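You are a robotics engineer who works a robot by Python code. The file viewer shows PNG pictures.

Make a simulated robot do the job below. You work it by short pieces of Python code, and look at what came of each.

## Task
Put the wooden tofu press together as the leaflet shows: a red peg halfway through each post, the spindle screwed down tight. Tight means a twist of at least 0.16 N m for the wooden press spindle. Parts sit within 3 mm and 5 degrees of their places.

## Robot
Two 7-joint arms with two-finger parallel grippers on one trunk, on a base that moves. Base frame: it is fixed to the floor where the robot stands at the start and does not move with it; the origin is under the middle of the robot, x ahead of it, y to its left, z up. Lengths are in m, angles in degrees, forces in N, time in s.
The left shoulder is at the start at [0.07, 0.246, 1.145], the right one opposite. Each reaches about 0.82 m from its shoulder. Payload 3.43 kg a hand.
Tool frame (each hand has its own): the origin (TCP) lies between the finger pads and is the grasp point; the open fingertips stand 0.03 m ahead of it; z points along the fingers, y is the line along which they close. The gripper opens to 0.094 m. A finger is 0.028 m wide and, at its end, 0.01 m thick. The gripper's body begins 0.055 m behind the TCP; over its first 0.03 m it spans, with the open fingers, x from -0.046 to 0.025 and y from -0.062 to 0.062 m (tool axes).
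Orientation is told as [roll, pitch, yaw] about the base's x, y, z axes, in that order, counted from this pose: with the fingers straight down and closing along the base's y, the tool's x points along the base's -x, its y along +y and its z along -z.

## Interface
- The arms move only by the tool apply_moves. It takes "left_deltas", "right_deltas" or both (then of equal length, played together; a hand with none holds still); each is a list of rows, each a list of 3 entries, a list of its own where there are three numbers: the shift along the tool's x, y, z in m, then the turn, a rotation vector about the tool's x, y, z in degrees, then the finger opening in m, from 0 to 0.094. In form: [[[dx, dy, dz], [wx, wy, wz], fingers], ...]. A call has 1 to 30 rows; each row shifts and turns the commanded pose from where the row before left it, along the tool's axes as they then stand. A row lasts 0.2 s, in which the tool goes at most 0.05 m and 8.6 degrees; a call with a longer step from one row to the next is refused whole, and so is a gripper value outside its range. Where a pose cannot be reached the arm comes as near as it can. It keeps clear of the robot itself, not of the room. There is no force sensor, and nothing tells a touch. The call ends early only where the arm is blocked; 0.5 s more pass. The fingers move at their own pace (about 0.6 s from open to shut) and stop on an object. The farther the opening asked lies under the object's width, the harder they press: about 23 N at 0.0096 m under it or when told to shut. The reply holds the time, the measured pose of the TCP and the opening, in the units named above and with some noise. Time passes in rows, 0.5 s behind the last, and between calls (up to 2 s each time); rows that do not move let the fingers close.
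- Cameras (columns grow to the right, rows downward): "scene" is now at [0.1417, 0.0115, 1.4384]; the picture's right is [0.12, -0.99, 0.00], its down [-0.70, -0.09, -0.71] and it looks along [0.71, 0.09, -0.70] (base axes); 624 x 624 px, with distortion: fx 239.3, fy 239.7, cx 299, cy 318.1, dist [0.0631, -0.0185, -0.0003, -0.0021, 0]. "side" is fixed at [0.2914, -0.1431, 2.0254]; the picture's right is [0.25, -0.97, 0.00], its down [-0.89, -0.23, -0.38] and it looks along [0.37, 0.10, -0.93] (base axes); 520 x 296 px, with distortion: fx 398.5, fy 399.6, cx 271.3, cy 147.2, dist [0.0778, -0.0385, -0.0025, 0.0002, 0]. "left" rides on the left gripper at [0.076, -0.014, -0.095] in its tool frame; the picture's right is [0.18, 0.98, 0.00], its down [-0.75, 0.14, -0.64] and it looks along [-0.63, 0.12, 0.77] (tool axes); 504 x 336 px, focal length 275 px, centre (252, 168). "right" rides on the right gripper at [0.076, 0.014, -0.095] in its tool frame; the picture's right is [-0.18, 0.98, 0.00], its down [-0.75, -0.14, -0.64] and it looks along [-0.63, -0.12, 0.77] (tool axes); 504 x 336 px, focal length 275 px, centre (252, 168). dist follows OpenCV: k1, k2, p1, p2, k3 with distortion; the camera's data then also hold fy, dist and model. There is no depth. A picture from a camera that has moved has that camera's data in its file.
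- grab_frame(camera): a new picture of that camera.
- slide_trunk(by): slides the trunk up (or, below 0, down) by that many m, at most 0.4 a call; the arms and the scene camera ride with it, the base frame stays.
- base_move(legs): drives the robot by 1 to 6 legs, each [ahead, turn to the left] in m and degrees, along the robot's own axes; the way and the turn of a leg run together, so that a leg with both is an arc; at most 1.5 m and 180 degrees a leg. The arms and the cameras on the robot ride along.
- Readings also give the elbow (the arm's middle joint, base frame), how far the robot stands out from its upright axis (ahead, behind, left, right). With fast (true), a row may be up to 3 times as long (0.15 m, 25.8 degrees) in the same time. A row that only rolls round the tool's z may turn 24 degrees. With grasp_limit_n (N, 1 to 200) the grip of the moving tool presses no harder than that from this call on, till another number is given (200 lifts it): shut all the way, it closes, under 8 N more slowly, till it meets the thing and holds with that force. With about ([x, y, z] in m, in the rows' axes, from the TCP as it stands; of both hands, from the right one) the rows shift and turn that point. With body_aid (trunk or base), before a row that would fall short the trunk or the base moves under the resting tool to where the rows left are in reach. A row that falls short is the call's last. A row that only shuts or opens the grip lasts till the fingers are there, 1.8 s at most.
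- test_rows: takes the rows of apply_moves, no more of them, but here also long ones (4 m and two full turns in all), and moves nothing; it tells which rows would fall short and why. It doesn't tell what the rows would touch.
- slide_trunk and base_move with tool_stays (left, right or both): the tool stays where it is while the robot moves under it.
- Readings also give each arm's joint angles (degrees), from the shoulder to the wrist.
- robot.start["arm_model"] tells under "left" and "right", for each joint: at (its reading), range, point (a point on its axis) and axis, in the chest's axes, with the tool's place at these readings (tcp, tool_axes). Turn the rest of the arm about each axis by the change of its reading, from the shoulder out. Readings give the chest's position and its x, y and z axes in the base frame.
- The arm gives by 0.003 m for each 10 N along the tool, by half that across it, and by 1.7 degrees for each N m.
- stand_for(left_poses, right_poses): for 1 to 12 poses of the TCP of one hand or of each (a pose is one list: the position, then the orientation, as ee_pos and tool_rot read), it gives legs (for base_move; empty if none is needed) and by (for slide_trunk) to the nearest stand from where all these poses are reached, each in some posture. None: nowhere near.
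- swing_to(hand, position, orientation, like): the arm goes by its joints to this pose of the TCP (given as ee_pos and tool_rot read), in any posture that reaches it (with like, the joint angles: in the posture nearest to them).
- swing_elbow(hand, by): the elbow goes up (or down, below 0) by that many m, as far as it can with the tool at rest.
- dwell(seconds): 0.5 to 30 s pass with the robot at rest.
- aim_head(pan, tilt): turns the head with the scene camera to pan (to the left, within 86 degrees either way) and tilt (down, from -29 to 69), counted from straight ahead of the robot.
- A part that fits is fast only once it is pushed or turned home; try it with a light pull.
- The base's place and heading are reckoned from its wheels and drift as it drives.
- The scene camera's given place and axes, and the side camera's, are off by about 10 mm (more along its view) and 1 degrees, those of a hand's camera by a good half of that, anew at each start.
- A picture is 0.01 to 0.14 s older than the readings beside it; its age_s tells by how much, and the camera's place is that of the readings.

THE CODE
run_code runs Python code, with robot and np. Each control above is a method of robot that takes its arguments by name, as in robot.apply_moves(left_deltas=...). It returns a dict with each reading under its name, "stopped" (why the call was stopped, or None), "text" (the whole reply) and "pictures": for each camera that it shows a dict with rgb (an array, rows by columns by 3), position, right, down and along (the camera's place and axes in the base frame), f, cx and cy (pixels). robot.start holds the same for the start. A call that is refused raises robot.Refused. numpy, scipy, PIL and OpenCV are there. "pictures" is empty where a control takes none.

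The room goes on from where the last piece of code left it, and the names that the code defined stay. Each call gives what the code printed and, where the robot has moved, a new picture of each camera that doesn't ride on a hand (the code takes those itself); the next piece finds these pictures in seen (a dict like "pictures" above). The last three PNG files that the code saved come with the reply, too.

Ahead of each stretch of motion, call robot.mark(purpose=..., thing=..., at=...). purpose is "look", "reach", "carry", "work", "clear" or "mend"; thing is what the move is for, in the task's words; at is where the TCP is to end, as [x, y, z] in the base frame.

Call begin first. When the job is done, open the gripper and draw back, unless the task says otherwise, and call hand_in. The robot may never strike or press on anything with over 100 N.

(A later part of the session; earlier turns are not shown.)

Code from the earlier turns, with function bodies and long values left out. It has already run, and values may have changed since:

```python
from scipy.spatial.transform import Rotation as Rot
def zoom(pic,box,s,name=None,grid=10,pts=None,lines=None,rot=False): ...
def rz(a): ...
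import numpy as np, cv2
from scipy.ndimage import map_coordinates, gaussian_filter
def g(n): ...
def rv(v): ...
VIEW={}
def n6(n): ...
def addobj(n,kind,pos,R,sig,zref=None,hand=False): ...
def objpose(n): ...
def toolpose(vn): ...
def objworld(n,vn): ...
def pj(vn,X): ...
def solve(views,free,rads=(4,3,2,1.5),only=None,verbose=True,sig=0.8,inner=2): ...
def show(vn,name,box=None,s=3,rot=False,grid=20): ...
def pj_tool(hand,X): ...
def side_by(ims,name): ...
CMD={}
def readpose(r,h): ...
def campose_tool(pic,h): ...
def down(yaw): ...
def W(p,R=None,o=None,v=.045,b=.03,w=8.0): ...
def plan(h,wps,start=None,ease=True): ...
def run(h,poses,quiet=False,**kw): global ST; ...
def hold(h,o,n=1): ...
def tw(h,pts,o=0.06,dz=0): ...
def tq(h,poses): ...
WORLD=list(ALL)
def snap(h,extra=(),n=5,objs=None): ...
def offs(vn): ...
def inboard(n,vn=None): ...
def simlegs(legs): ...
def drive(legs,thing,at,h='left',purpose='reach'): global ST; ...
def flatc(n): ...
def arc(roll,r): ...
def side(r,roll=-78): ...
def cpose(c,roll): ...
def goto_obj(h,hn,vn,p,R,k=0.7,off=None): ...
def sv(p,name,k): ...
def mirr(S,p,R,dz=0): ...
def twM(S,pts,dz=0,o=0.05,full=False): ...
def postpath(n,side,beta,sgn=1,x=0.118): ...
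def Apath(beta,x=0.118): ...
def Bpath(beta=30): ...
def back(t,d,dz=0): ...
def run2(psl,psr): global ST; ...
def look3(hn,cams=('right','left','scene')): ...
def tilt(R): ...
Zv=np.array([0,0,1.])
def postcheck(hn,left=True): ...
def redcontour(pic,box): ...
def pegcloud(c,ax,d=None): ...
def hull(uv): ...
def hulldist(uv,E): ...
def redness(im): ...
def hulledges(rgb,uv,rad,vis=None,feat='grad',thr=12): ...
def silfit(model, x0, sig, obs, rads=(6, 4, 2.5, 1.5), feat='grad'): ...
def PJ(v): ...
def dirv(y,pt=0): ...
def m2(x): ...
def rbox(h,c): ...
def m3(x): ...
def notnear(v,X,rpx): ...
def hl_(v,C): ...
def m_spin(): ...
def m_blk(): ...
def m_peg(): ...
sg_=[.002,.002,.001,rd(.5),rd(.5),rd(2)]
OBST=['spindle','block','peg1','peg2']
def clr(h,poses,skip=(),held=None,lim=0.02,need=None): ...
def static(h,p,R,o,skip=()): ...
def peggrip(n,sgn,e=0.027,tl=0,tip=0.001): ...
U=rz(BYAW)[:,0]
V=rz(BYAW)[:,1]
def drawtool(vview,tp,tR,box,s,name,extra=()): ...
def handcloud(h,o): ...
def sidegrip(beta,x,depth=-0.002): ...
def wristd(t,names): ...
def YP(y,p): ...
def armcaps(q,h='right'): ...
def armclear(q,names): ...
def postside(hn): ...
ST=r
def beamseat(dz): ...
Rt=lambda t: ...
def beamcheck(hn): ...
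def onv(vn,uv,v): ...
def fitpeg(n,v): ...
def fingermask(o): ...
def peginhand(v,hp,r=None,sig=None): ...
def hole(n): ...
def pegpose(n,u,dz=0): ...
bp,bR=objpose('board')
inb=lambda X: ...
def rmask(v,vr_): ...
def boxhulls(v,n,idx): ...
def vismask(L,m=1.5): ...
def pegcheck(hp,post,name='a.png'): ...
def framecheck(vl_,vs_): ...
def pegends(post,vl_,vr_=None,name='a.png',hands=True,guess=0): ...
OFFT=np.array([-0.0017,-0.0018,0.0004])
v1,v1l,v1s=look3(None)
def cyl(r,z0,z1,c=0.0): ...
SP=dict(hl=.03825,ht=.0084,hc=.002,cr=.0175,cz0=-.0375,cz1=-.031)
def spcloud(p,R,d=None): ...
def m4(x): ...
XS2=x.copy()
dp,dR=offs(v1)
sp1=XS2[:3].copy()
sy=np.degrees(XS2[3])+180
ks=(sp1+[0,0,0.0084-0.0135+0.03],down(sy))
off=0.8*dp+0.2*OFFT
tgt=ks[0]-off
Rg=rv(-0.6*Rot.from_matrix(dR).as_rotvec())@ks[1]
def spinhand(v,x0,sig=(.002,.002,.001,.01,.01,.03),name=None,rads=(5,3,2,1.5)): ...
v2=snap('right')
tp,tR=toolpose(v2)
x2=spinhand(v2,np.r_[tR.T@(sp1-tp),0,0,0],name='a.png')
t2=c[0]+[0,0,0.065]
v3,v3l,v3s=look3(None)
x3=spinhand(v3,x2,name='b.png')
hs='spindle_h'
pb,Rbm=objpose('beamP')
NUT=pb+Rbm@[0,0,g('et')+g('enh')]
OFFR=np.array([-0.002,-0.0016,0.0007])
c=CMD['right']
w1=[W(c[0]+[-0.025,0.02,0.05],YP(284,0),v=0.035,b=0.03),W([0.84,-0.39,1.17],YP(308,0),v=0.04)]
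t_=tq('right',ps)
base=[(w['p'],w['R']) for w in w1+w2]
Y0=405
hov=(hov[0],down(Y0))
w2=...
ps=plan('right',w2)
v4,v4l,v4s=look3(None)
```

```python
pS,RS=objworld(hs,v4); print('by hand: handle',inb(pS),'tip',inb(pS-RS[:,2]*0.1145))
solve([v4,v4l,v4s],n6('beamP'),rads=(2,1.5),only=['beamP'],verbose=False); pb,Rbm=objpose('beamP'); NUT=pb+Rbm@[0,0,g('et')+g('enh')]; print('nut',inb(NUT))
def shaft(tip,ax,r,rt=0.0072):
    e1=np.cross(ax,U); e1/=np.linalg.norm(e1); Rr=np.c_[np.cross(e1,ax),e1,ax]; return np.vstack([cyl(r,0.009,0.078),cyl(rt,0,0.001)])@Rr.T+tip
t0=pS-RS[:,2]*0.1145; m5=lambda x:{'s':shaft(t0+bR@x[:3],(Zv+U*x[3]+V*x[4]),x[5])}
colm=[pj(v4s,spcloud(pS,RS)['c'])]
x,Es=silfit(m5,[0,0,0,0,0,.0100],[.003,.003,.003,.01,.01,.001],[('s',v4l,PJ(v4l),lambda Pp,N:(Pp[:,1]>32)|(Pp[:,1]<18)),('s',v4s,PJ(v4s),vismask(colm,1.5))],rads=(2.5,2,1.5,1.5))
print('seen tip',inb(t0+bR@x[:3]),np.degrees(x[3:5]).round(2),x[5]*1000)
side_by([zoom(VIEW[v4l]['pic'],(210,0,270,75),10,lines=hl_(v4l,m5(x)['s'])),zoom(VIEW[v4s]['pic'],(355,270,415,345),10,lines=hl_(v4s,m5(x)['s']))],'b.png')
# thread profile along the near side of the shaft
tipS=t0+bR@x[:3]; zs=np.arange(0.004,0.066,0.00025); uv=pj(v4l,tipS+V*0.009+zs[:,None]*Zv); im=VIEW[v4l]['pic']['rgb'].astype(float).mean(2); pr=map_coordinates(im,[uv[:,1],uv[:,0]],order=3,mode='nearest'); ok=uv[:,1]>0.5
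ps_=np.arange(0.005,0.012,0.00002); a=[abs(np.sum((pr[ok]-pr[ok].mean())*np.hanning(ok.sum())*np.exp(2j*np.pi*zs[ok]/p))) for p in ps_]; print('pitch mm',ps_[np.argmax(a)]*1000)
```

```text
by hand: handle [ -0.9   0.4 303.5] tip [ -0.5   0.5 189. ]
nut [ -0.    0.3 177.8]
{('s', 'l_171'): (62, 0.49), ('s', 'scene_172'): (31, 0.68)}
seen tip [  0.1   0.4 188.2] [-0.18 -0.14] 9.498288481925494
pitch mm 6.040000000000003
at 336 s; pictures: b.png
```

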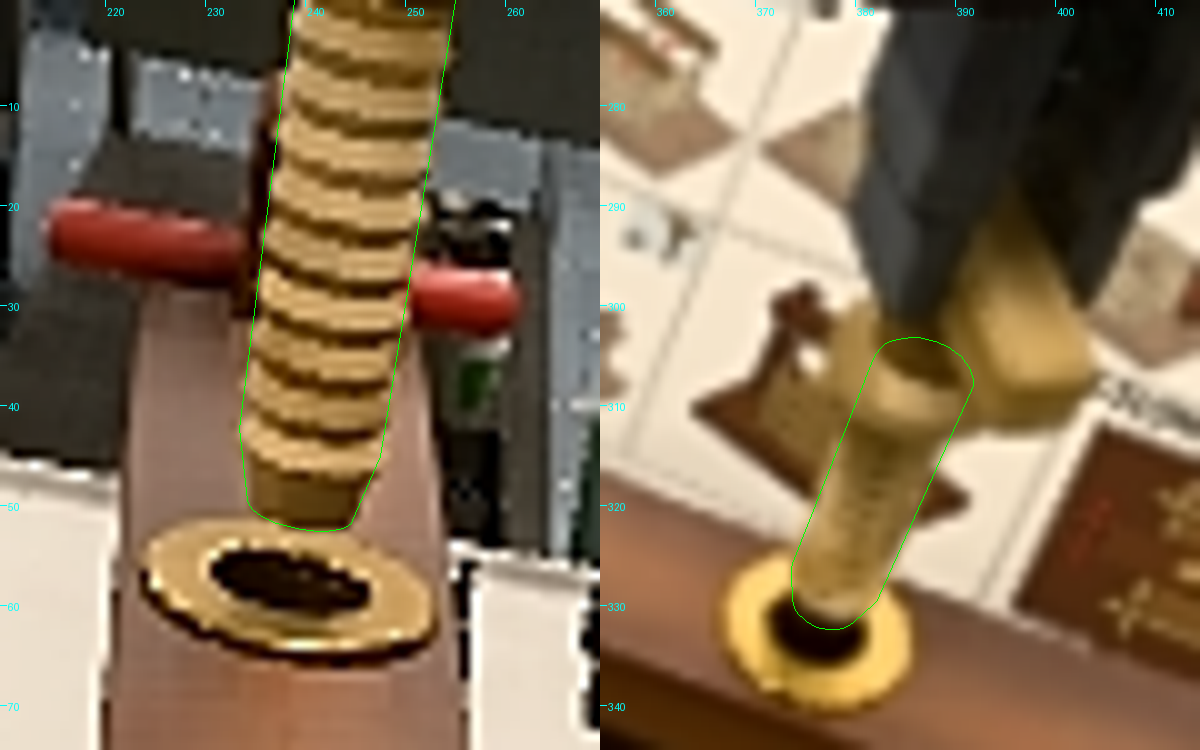

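```python
c=CMD['right']; z0=c[0][2]; ctr=c[0]+0.0002*U
def zerr():
    pc_=campose_tool(robot.grab_frame(camera='right')['pictures']['right'],'right')[0]
    return ((readpose(ST,'right')[0]+pc_)/2-CMD['right'][0])*1000
robot.mark(purpose='carry',thing='spindle',at=[float(x) for x in ctr-0.02*Zv])
depth=0.0
for step in [0.018]+[0.009]*7:
    depth+=step; tgt=np.array([ctr[0],ctr[1],z0-depth])
    run('right',plan('right',[W(tgt,v=0.0061)]),quiet=True); e=zerr(); print('tip below nut top %.1f'%(depth*1000-10.4),'err',e.round(1),ST['right_opening'])
    if e[2]>2.6: break
v5,v5l,v5s=look3(None)
side_by([zoom(VIEW[v5l]['pic'],(205,0,275,75),9),zoom(VIEW[v5s]['pic'],(350,280,410,375),7)],'b.png'); sv(VIEW[v5]['pic'],'a.png',2)
```

```text
tip below nut top 7.6 err [-1.1 -1.3  0.7] 0.0172
tip below nut top 16.6 err [-0.5 -1.5  0.4] 0.0172
tip below nut top 25.6 err [-1.1 -1.1  0.3] 0.0172
tip below nut top 34.6 err [-0.5 -1.2 -0.1] 0.0172
tip below nut top 43.6 err [-1.6 -0.9 -0.3] 0.0172
tip below nut top 52.6 err [-1.  -1.3  1.1] 0.0172
tip below nut top 61.6 err [-1.7 -1.4  9.3] 0.0172
r_173 reading-cmd [-2.5 -1.3  9.1] cam-cmd [-0.9 -1.4  9.5] [ 0.27 -0.27 -0.25]
l_174 reading-cmd [-1.9 -0.1  2.3] cam-cmd [-3.4  0.3  1.7] [-0.09 -0.15  0.01]
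at 343 s; pictures: scene, side, b.png, a.png
```

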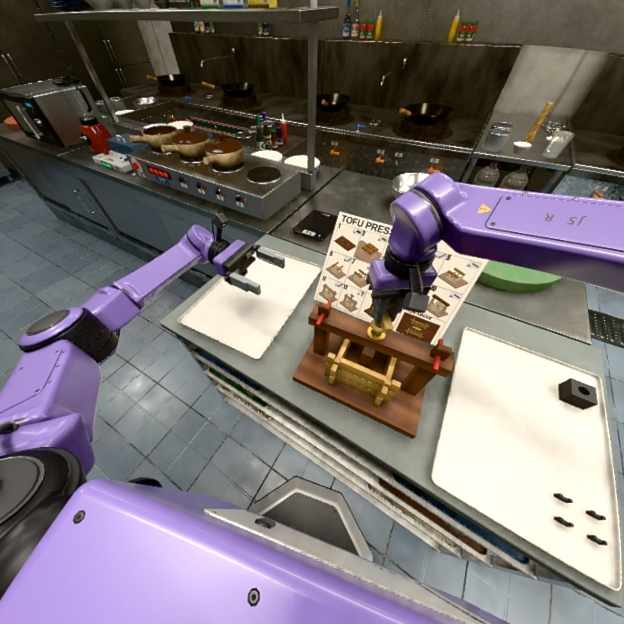

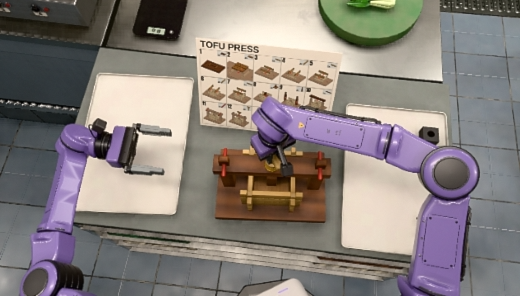

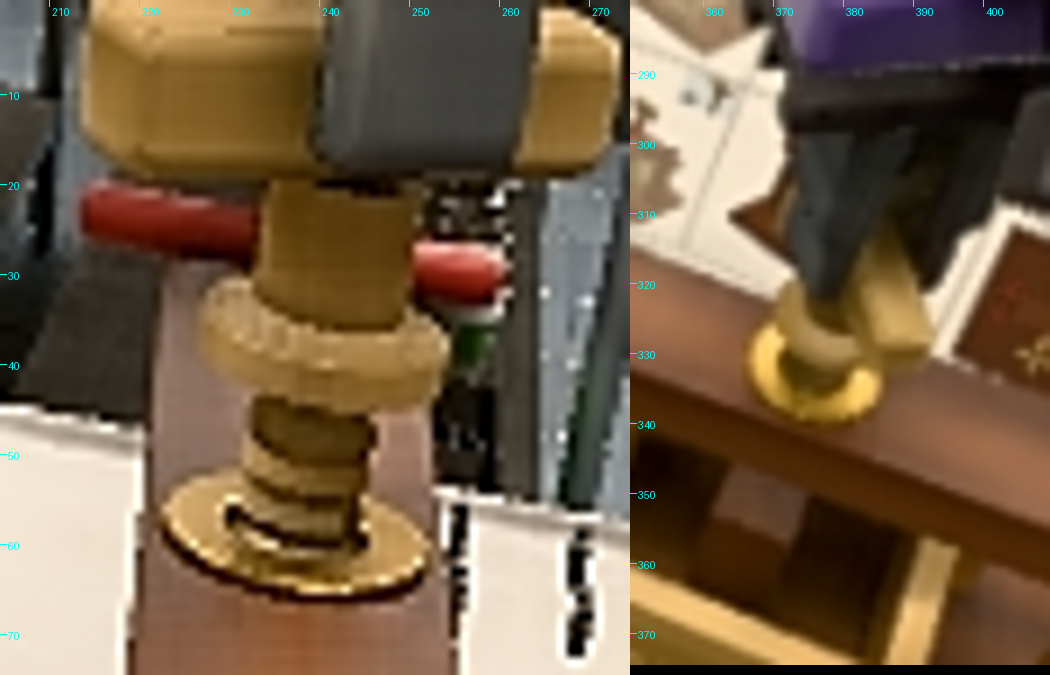

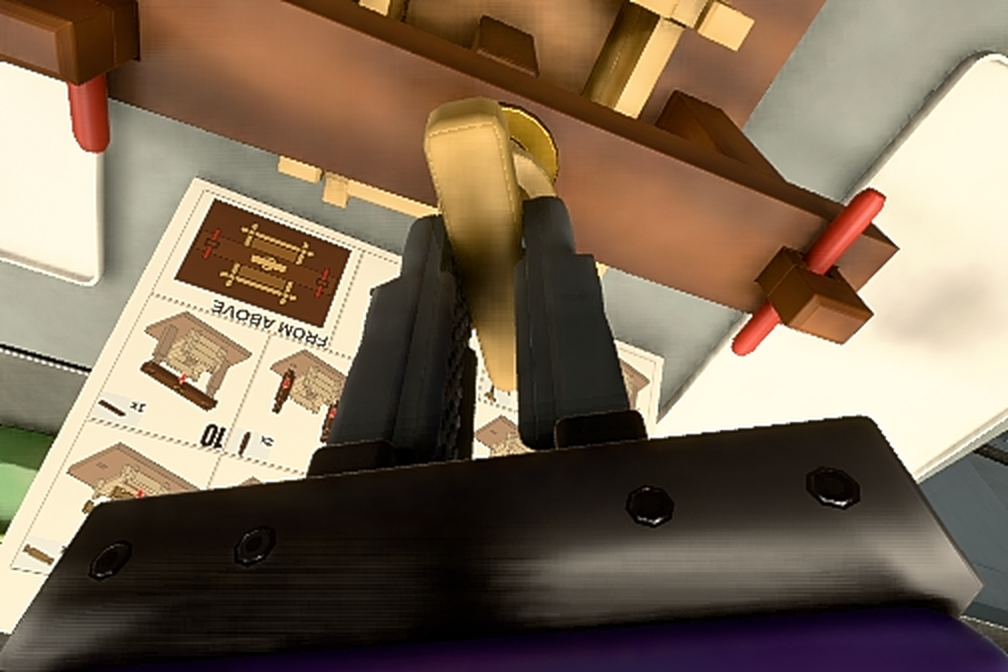

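```python
YAW=Y0*1.0
def twist(deg,dz,o,per=18.0,ease=True):
    c=CMD['right']; n=int(np.ceil(abs(deg)/per))+(1 if ease else 0); w=np.ones(n)
    if ease and n>=3: w[0]=w[-1]=.5
    t=np.cumsum(w)/w.sum(); return [(c[0]+[0,0,dz*k],c[1]@rz(deg*k),o) for k in t]
c=CMD['right']; robot.mark(purpose='work',thing='spindle',at=[float(x) for x in c[0]+0.003*Zv])
e0=(c[0]+0.006*Zv,c[1],0.0); CMDs=CMD['right']; CMD['right']=e0[:2]; ps=[e0]+twist(180,-0.003,0.0,per=15); CMD['right']=CMDs
print(tq('right',ps))
try: run('right',ps); YAW-=180
except robot.Refused as ex: print('refused',ex)
print(zerr())
def spinz(name='b.png',g0=0.024):
    vl_=snap('left'); solve([vl_],n6(vl_),rads=(2,1.5),verbose=False,only=[n for n in WORLD if n not in('beamP','postL','postR')])
    solve([vl_],n6('beamP')+n6('postL'),rads=(2,1.5),only=['beamP','postL'],verbose=False)
    m=lambda x:{'c':cyl(0.018,0,0.0068,0.001)+NUT+bR@[x[0],0,x[1]]}
    c0_=pj(vl_,(NUT+[0,0,g0])[None])[0]
    x,Es=silfit(m,[0,g0],[.002,.004],[('c',vl_,PJ(vl_),lambda Pp,N:(np.abs(Pp[:,0]-c0_[0])>8.5)|(N[:,1]>0.5))],rads=(4,3,2,1.5))
    print('collar above nut %.1f'%(x[1]*1000),'u %.1f'%(x[0]*1000),'beam',*inboard('beamP'))
    zoom(VIEW[vl_]['pic'],(190,0,290,135),7,name,lines=hl_(vl_,m(x)['c'])); return x[1],vl_
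gap,vl_=spinz(g0=0.022)
```

```text
every row is in reach
t 346.0 right [ 0.6449 -0.0666  1.1102] err mm [-2.  -2.5  3.9] deg [-0.21 -0.07  0.1 ] open 0.0172 q [115.0, 22.2, 72.9, 92.5, 82.3, 99.3, 13.3] chest z 1.2221 
[-1.5066 -2.1212  3.6723]
l_176 reading-cmd [-1.1  1.   0.4] cam-cmd [-2.   1.4  2.4] [-0.13 -0.1   0.01]
{('c', 'l_176'): (43, 0.3)}
collar above nut 21.4 u -0.1 beam [  0.2   0.9 147.2] [ -0.13  -0.52 -90.02]
at 346 s; pictures: scene, side, b.png
```

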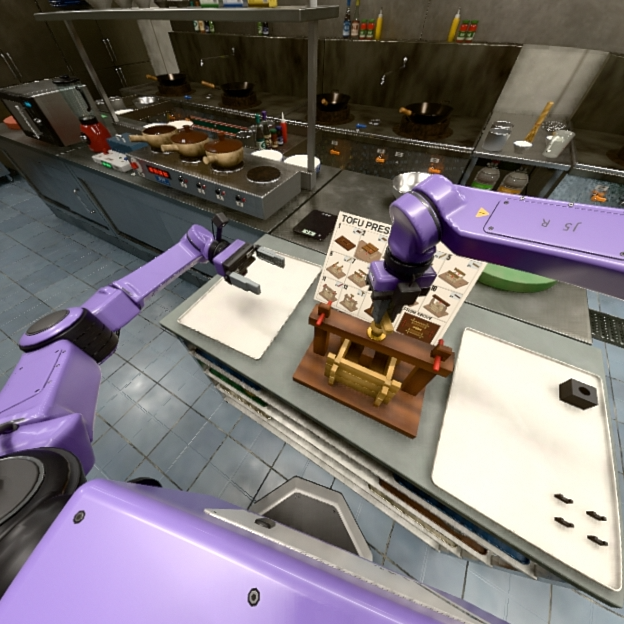

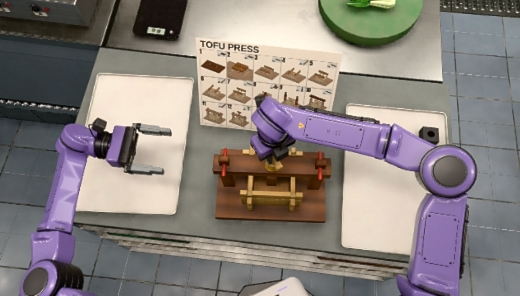

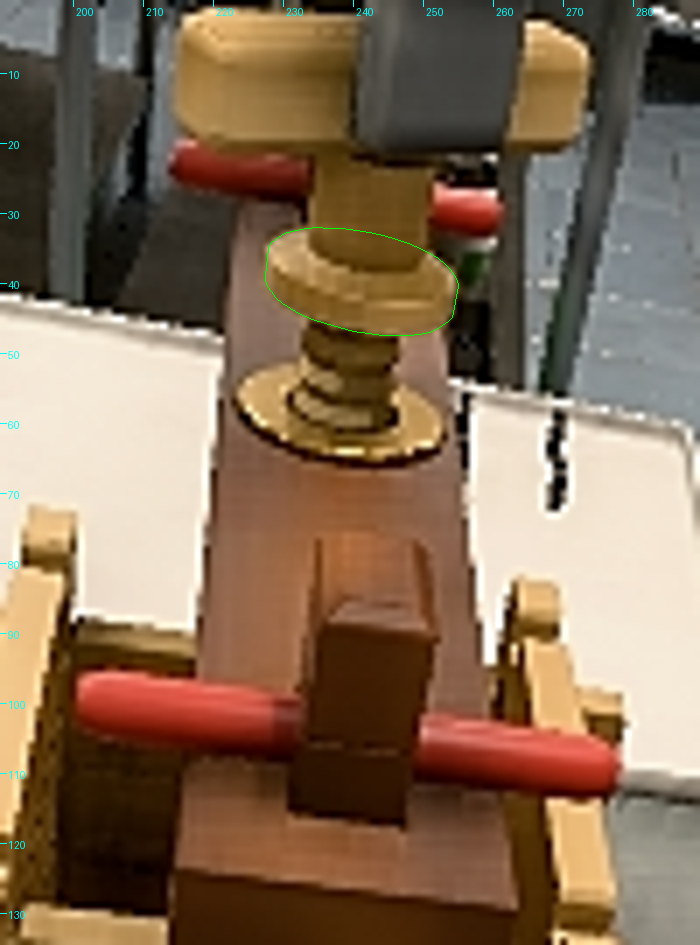

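```python
robot.mark(purpose='work',thing='spindle',at=[float(x) for x in CMD['right'][0]])
ps=twist(148,0.0006,0.0,per=20); assert tq('right',ps).startswith('every'); run('right',ps); YAW-=148; e=zerr(); print(e)
gap,vl_=spinz(g0=gap-0.0025); GAPS=[(YAW,gap)]
def regrip():
    global YAW
    ps=hold('right',0.092,1)+twist(-180,0,0.092,per=23); assert tq('right',ps).startswith('every'); run('right',ps,quiet=True); YAW+=180
def handlecheck(name=None):
    v=snap('right'); x=spinhand(v,np.array([0,0,0.0248,0,0,0]),sig=(.002,.002,.0015,.005,.005,.08),name=name,rads=(8,5,3,2,1.5)); return v,x
regrip(); print(ST['right_opening'],ST['right_joint angles'],zerr()); v,x=handlecheck('a.png')
```

```text
t 348.4 right [ 0.6453 -0.0653  1.1063] err mm [-1.6 -1.2 -0.6] deg [0.16 0.27 0.1 ] open 0.0172 q [110.0, 23.6, 78.4, 92.8, 75.7, 103.8, 160.6] chest z 1.2216 
[-1.3434 -0.8185 -0.1182]
l_177 reading-cmd [-0.2 -0.2  0.9] cam-cmd [-0.8  1.3  1.4] [-0.02 -0.1  -0.01]
{('c', 'l_177'): (40, 0.27)}
collar above nut 18.9 u 0.0 beam [  0.2   1.1 147. ] [ -0.17  -0.32 -90.06]
0.0914 [115.7, 22.1, 71.7, 92.7, 83.6, 98.0, -18.3] [ 0.2023 -0.7857 -0.7556]
r_178 reading-cmd [-1.4 -0.9 -0.8] cam-cmd [ 1.8 -0.6 -0.7] [-0.12 -0.15  0.02]
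{('h', 'r_178'): (214, 0.65), ('c', 'r_178'): (57, 0.39)}
handle in tool [ 0.7 -0.  23.3] [ 0.37 -0.21 -0.17]
at 351 s; pictures: scene, side, b.png, a.png
```

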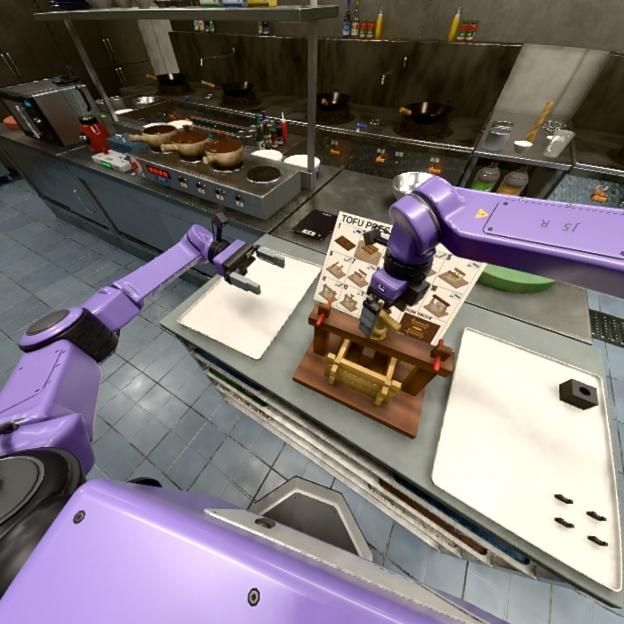

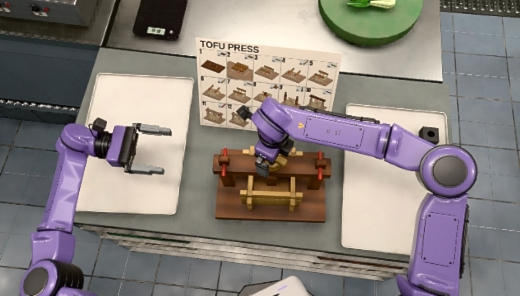

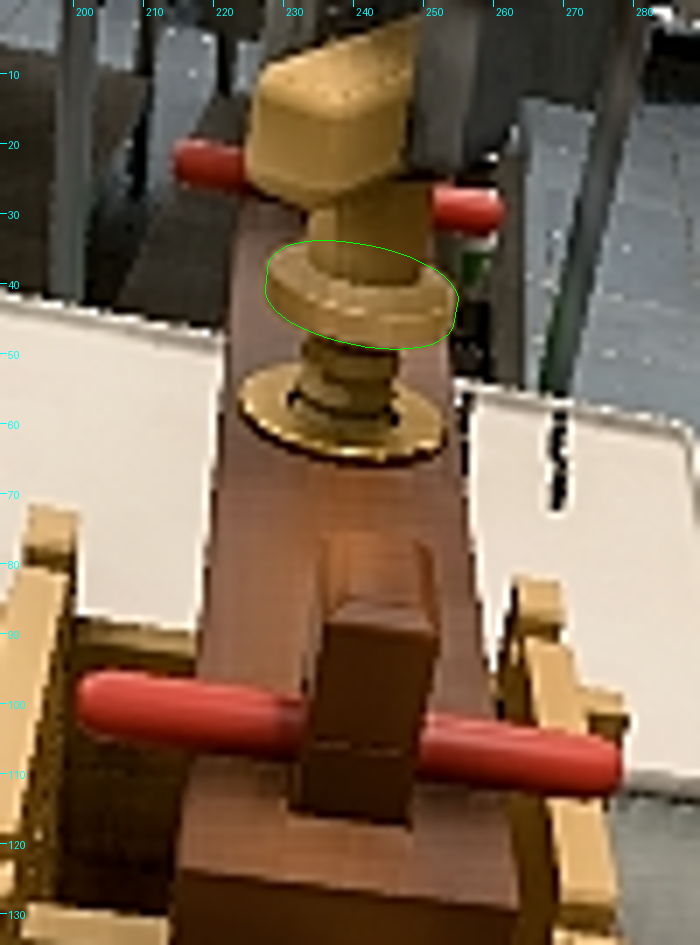

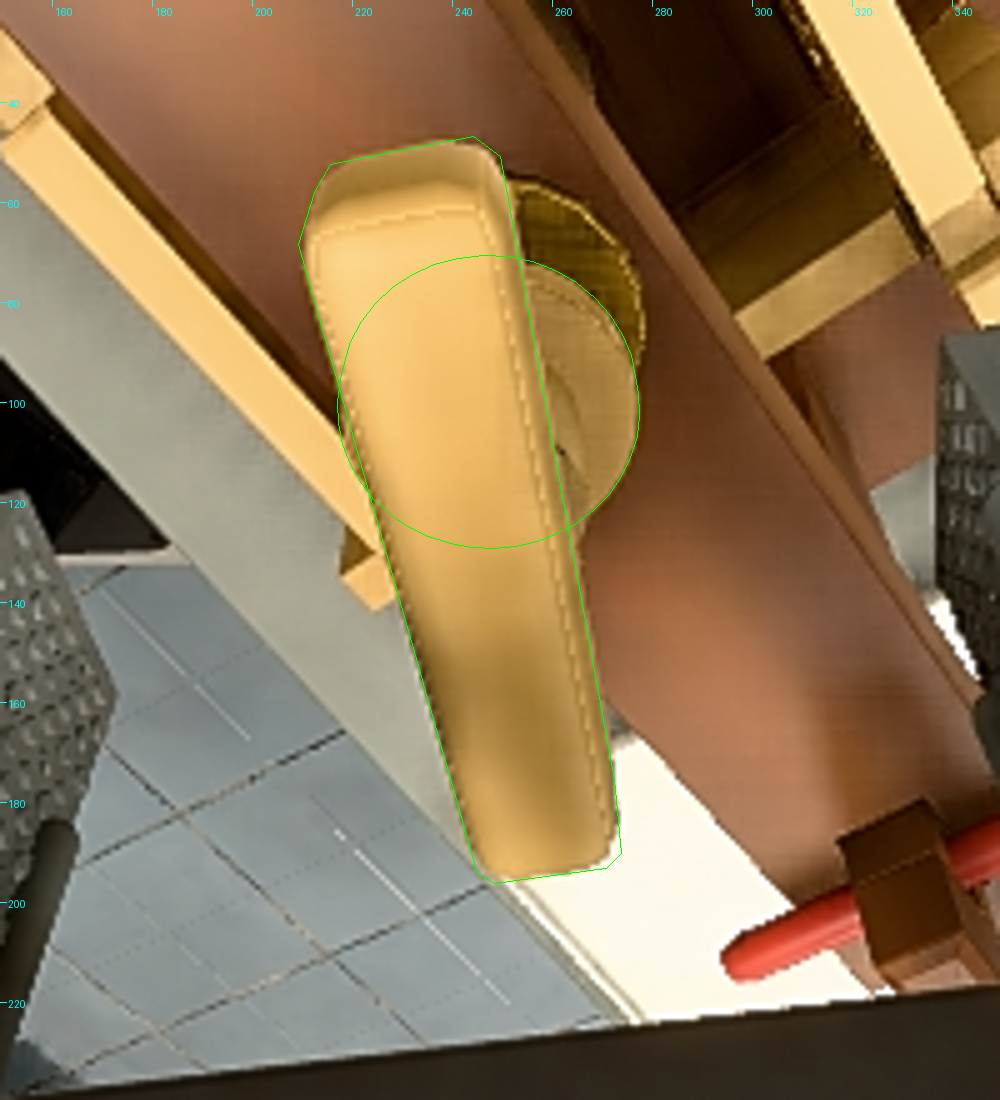

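```python
def rzerr():
    Rc_=campose_tool(robot.grab_frame(camera='right')['pictures']['right'],'right')[1]; Rr=readpose(ST,'right')[1]
    return np.array([np.degrees(Rot.from_matrix(R@CMD['right'][1].T).as_rotvec()[2]) for R in (Rr,Rc_)]).round(2)
for k in range(5):
    robot.mark(purpose='work',thing='spindle',at=[float(x) for x in CMD['right'][0]-0.003*Zv])
    ps=hold('right',0.0,1)+twist(180,-0.003,0.0,per=21); assert tq('right',ps).startswith('every'); run('right',ps,quiet=True); YAW-=180
    e=zerr(); a=rzerr(); print(k,ST['clock'],'err',e.round(1),'twist err',a,ST['right_opening'],ST['right_joint angles'])
    g_=gap; gap,vl_=spinz(g0=gap-0.003); GAPS.append((YAW,gap))
    assert abs(e[2])<3 and abs(a.mean())<0.45 and 0.0015<g_-gap<0.0045 and 0.016<ST['right_opening']<0.0185
    regrip()
v,x=handlecheck('a.png')
```

```text
0 354.8 err [-1.  -2.   0.3] twist err [-0.1  -0.15] 0.017 [110.3, 23.5, 77.6, 92.9, 76.4, 102.9, 161.2]
l_179 reading-cmd [-0.1  0.1  0.7] cam-cmd [-0.7  1.6  1.3] [-0.03 -0.09 -0.01]
{('c', 'l_179'): (43, 0.34)}
collar above nut 15.8 u 0.0 beam [  0.3   0.6 146.9] [ -0.08  -0.38 -90.16]
1 361.4 err [-1.4 -1.2  0.4] twist err [0.   0.14] 0.0171 [109.0, 23.7, 78.5, 93.1, 74.9, 103.2, 161.3]
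l_180 reading-cmd [-0.2 -0.1  0.8] cam-cmd [-0.8  1.4  1.2] [-0.03 -0.1  -0.02]
{('c', 'l_180'): (40, 0.59)}
collar above nut 13.0 u -0.3 beam [  0.2   0.9 146.9] [ -0.03  -0.36 -90.29]
2 368.3 err [-0.8 -1.1  0. ] twist err [-0.1  -0.07] 0.0172 [109.3, 23.5, 77.7, 93.1, 75.7, 102.4, 161.7]
l_181 reading-cmd [-0.2 -0.1  0.7] cam-cmd [-0.7  1.5  1.2] [-0.03 -0.1  -0.02]
{('c', 'l_181'): (39, 0.59)}
collar above nut 10.0 u 0.1 beam [  0.3   0.6 146.6] [ -0.    -0.24 -90.26]
3 374.7 err [-1.2 -1.3 -0.8] twist err [-0.   -0.07] 0.017 [108.8, 23.6, 78.1, 93.2, 75.1, 102.7, 161.6]
l_182 reading-cmd [-0.3 -0.2  0.9] cam-cmd [-0.8  1.2  1.4] [-0.02 -0.1  -0.01]
{('c', 'l_182'): (41, 0.51)}
collar above nut 6.9 u -0.4 beam [  0.4   0.9 146.9] [  0.04  -0.37 -90.29]
4 381.1 err [-0.6 -0.5  0.7] twist err [-0.    0.09] 0.0171 [109.1, 23.5, 77.3, 93.3, 75.8, 101.7, 162.0]
l_183 reading-cmd [-0.2 -0.2  0.8] cam-cmd [-0.7  1.3  1.3] [-0.02 -0.1  -0.02]
{('c', 'l_183'): (35, 0.6)}
collar above nut 3.8 u 0.1 beam [  0.3   0.7 147. ] [  0.01  -0.41 -90.29]
r_184 reading-cmd [-1.4 -0.3  0.1] cam-cmd [ 0.1 -0.9  0.4] [-0.21 -0.04 -0.2 ]
{('h', 'r_184'): (199, 0.69), ('c', 'r_184'): (52, 0.33)}
handle in tool [ 0.7  0.3 24.1] [ 0.27 -0.27 -0.03]
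at 384 s; pictures: scene, side, b.png, a.png
```

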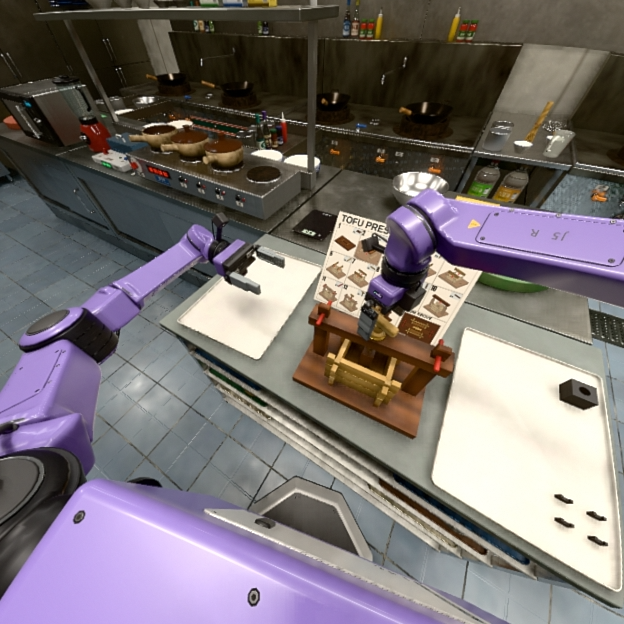

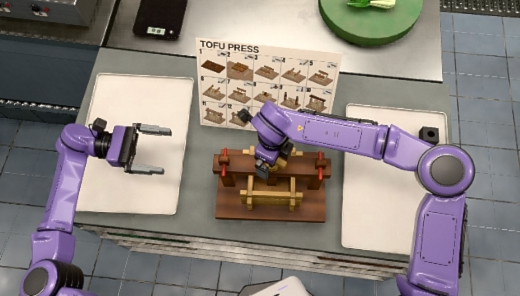

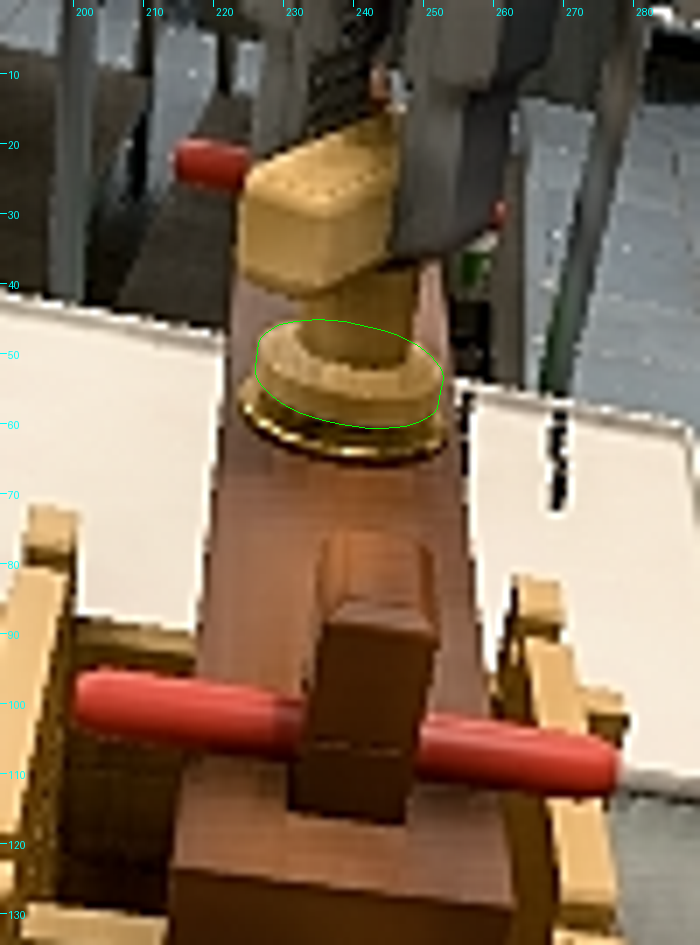

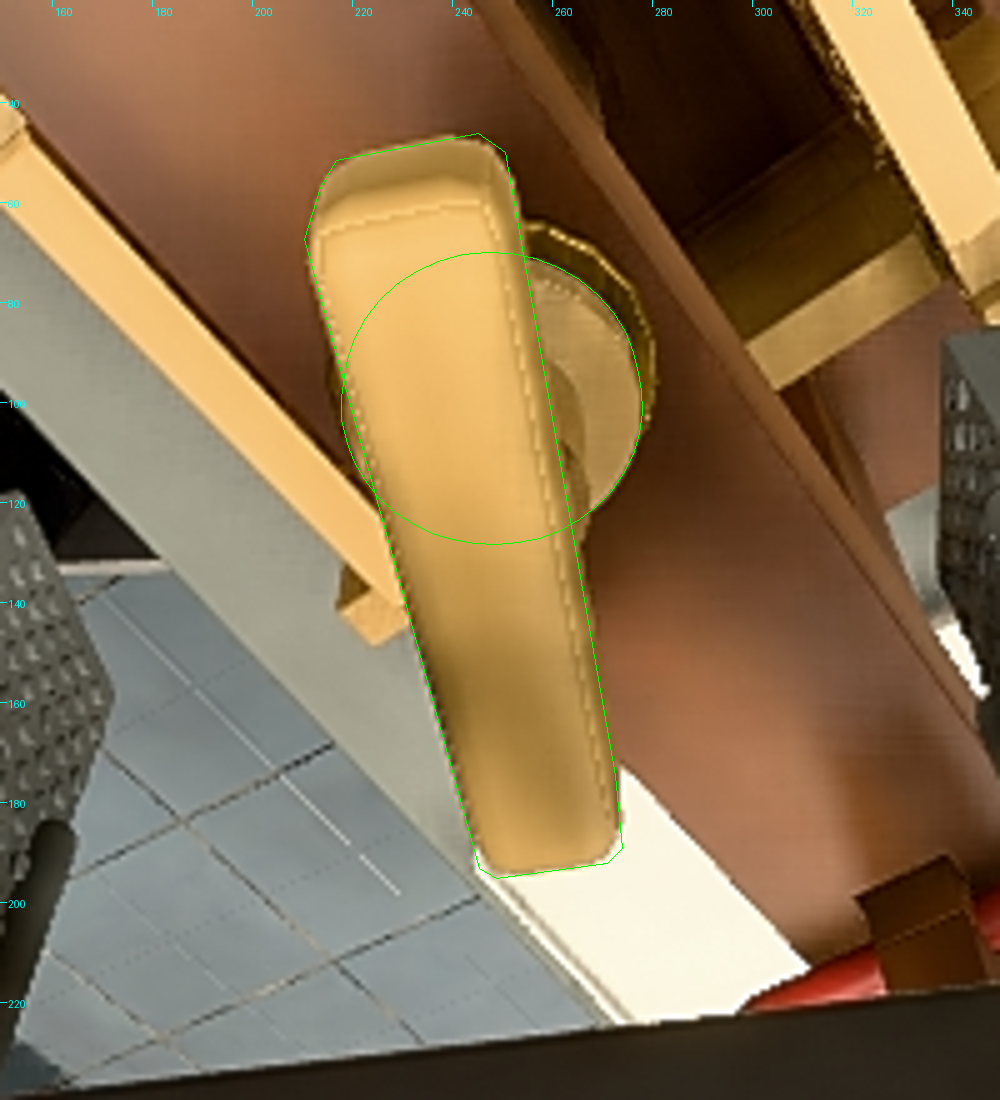

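```python
def tstep(deg,per=15,first=False,**kw):
    global YAW
    ps=(hold('right',0.0,1) if first else [])+twist(deg,-0.006*deg/360,0.0,per=per,ease=deg>2.5*per); assert tq('right',ps).startswith('every'); run('right',ps,quiet=True,**kw); YAW-=deg
    e=zerr(); a=rzerr(); print('yaw',YAW,'t',ST['clock'],'err',e.round(1),'twist err',a,'open',ST['right_opening'],'q7',ST['right_joint angles'][6]); return a.mean(),ST['right_opening']
robot.mark(purpose='work',thing='spindle',at=[float(x) for x in CMD['right'][0]-0.003*Zv])
a,o=tstep(145,per=18,first=True,grasp_limit_n=14); gap,vl_=spinz(g0=gap-0.0024)
for k in range(3):
    if a>0.35 or o>0.018: break
    a,o=tstep(12,per=6); gap,vl_=spinz(g0=gap-0.0002)
```

```text
yaw 112.0 t 390.1 err [-1.4 -1.4  1.4] twist err [-0.1  -0.15] open 0.0172 q7 127.7
l_185 reading-cmd [-0.5 -0.1  0.8] cam-cmd [-1.   1.4  1.3] [-0.02 -0.12 -0.02]
{('c', 'l_185'): (28, 0.84)}
collar above nut -1.9 u 0.7 beam [  0.2   0.8 146.9] [  0.02  -0.35 -90.33]
yaw 100.0 t 391.2 err [-1.8 -1.4  1.7] twist err [0.1  0.04] open 0.0172 q7 139.5
l_186 reading-cmd [-0.2  0.1  0.7] cam-cmd [-0.7  1.6  1.3] [-0.03 -0.1  -0.02]
{('c', 'l_186'): (29, 0.79)}
collar above nut -1.8 u -0.7 beam [  0.1   0.2 146.5] [ -0.06  -0.29 -90.31]
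yaw 88.0 t 392.1 err [-1.3 -1.3  1. ] twist err [0.2  0.06] open 0.0172 q7 151.3
l_187 reading-cmd [-0.6  0.1  0.8] cam-cmd [-1.2  1.6  1.4] [-0.04 -0.12 -0.01]
{('c', 'l_187'): (32, 0.76)}
collar above nut -2.3 u -0.2 beam [  0.2   1.1 146.3] [  0.11  -0.05 -90.35]
yaw 76.0 t 393.1 err [-0.9 -1.4  1.3] twist err [0.   0.11] open 0.0172 q7 163.2
l_188 reading-cmd [-0.6  0.1  0.8] cam-cmd [-1.1  1.6  1.4] [-0.04 -0.12 -0.02]
{('c', 'l_188'): (36, 0.83)}
collar above nut -2.6 u -0.2 beam [  0.4   0.8 146.6] [  0.06  -0.21 -90.26]
at 393 s; pictures: scene, side, b.png
```

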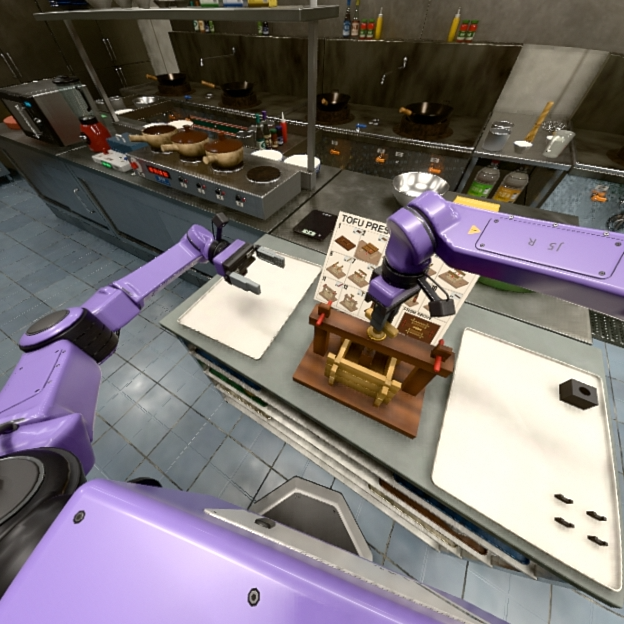

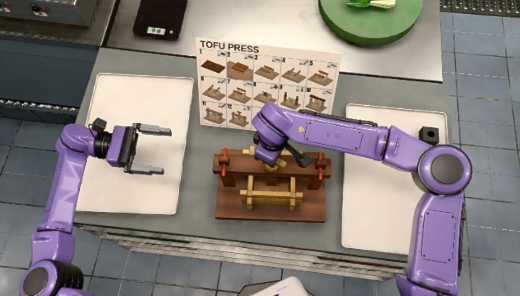

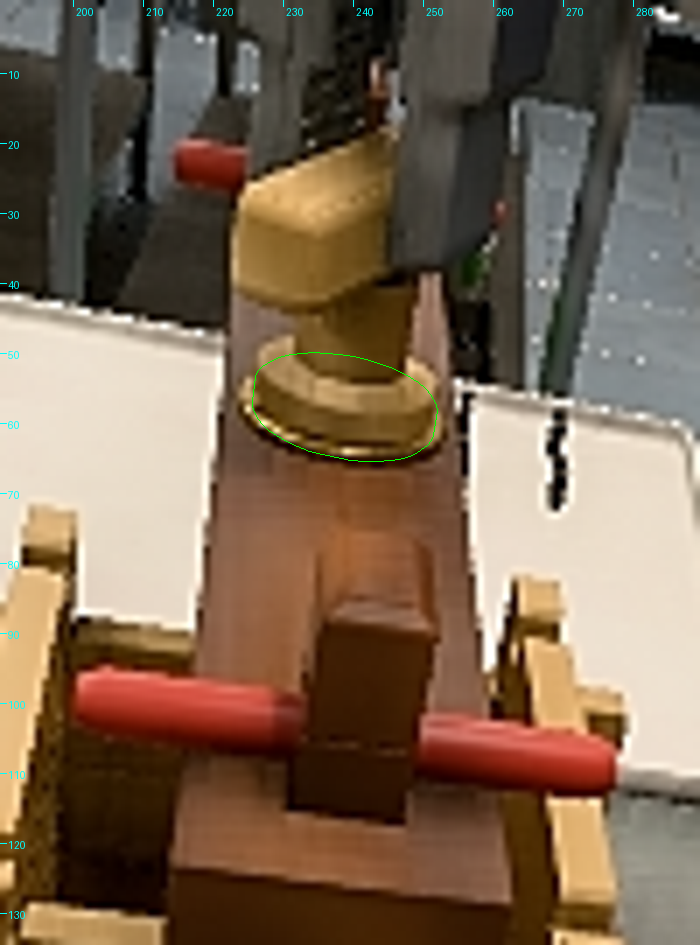

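```python
regrip(); base=rzerr(); print('unloaded twist err',base,ST['right_opening'])
def yawstate():
    v=snap('right'); solve([v],n6(v),rads=(3,2,1.5),verbose=False,only=[n for n in WORLD if n not in('beamP','postL','postR')]); 
    solve([v],n6('beamP'),rads=(4,3,2,1.5),verbose=False,only=['beamP']); print('   beam',*inboard('beamP')); return v
robot.mark(purpose='work',thing='spindle',at=[float(x) for x in CMD['right'][0]-0.001*Zv])
LOGT=[]
for k in range(10):
    a,o=tstep(14 if k==0 else 10,per=5,first=(k==0)); v=yawstate(); LOGT.append((YAW,a,o,v))
    if a>0.28 or o>0.0178 or inboard('beamP')[1][2]<-91.0: break
vl_=snap('left'); zoom(VIEW[vl_]['pic'],(190,0,290,135),7,'b.png'); sv(VIEW[v]['pic'],'a.png',2)
```

```text
unloaded twist err [ 0.   -0.06] 0.0921
yaw 242.0 t 400.4 err [-1.7 -0.8 -0.1] twist err [0.4  0.34] open 0.0175 q7 -2.1
r_189 reading-cmd [-2.6 -0.1 -0.2] cam-cmd [-0.8 -1.4  0. ] [-0.33 -0.12  0.34]
   beam [ -0.2   0.5 146.9] [  0.57   0.09 -91.1 ]
l_190 reading-cmd [-0.3  0.   0.8] cam-cmd [-0.8  1.5  1.3] [-0.02 -0.1  -0.01]
at 400 s; pictures: scene, side, b.png, a.png
```

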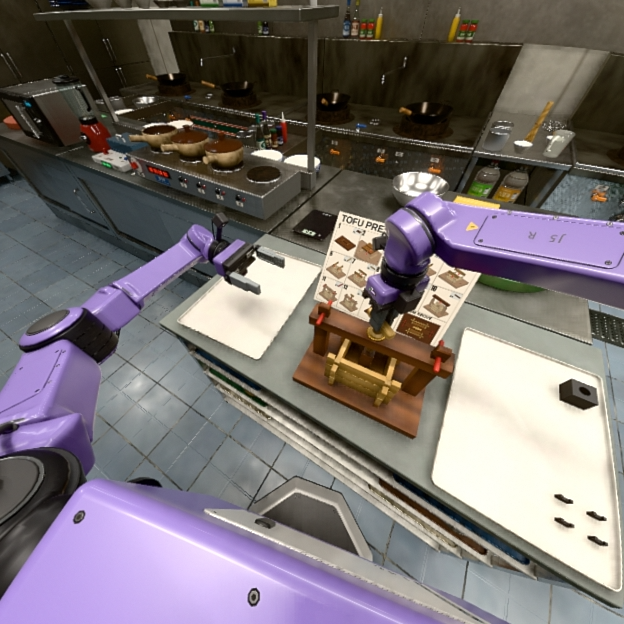

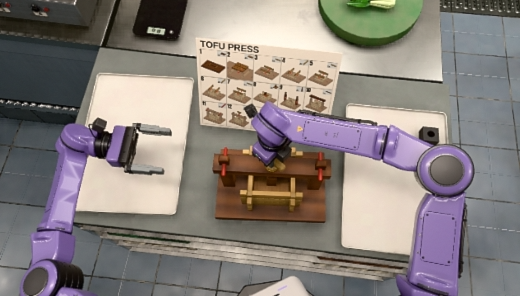

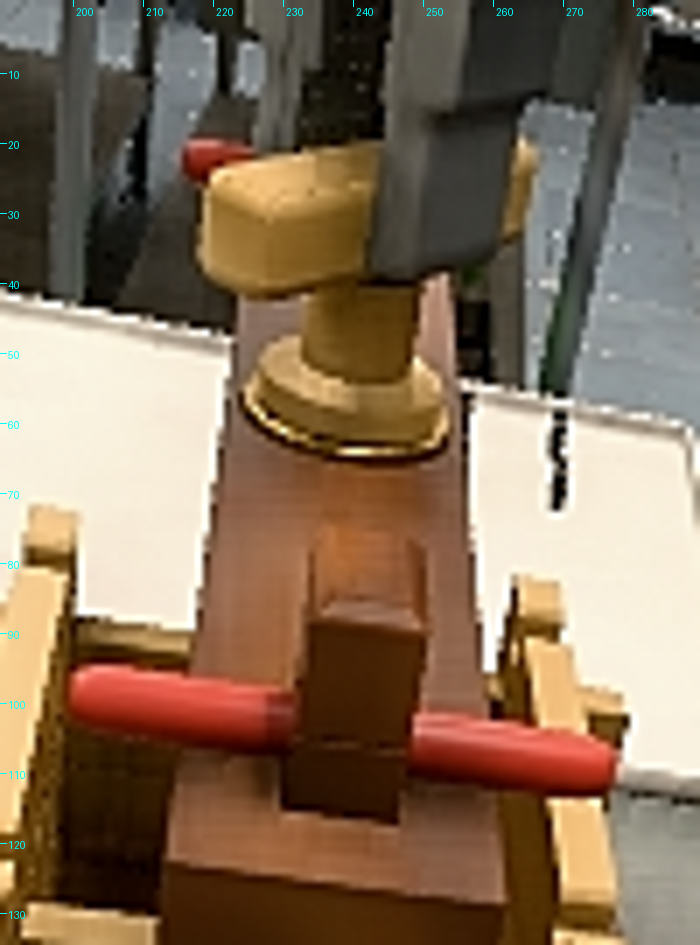

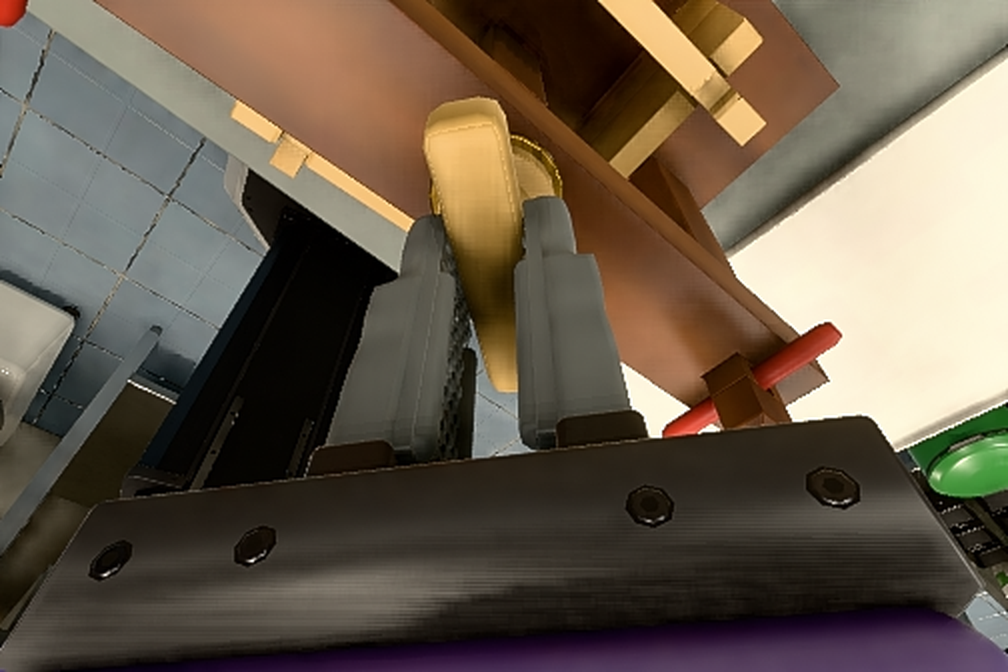

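```python
for k in range(4):
    a,o=tstep(4,per=2); v=yawstate(); LOGT.append((YAW,a,o,v))
    if a>0.56 or o>0.0188 or inboard('beamP')[1][2]<-92.6: break
vl_=snap('left'); zoom(VIEW[vl_]['pic'],(190,0,290,135),7,'b.png'); sv(VIEW[v]['pic'],'a.png',2)
```

```text
yaw 238.0 t 401.2 err [-0.2 -1.1 -0.1] twist err [0.4  0.46] open 0.0175 q7 1.8
r_191 reading-cmd [-1.1 -1.   0.2] cam-cmd [ 0.8 -1.3 -0.5] [-0.23 -0.16  0.46]
   beam [  0.4   0.6 147.2] [  0.65   0.09 -91.54]
yaw 234.0 t 402.1 err [-0.7 -1.2  0.2] twist err [0.3  0.45] open 0.0175 q7 5.7
r_192 reading-cmd [-1.2 -0.9  0.3] cam-cmd [-0.2 -1.4  0.1] [-0.29 -0.04  0.45]
   beam [  0.1   0.4 147. ] [  0.51   0.03 -91.72]
yaw 230.0 t 402.9 err [-0.4 -0.7  0.7] twist err [0.7  0.58] open 0.0176 q7 9.4
r_193 reading-cmd [-0.8 -0.9  0.4] cam-cmd [ 0.  -0.4  1.1] [-0.27  0.17  0.58]
   beam [  0.5   0.2 147. ] [  0.36   0.08 -91.87]
l_194 reading-cmd [-0.2 -0.2  0.8] cam-cmd [-0.8  1.3  1.3] [-0.02 -0.1  -0.01]
at 403 s; pictures: scene, side, b.png, a.png
```

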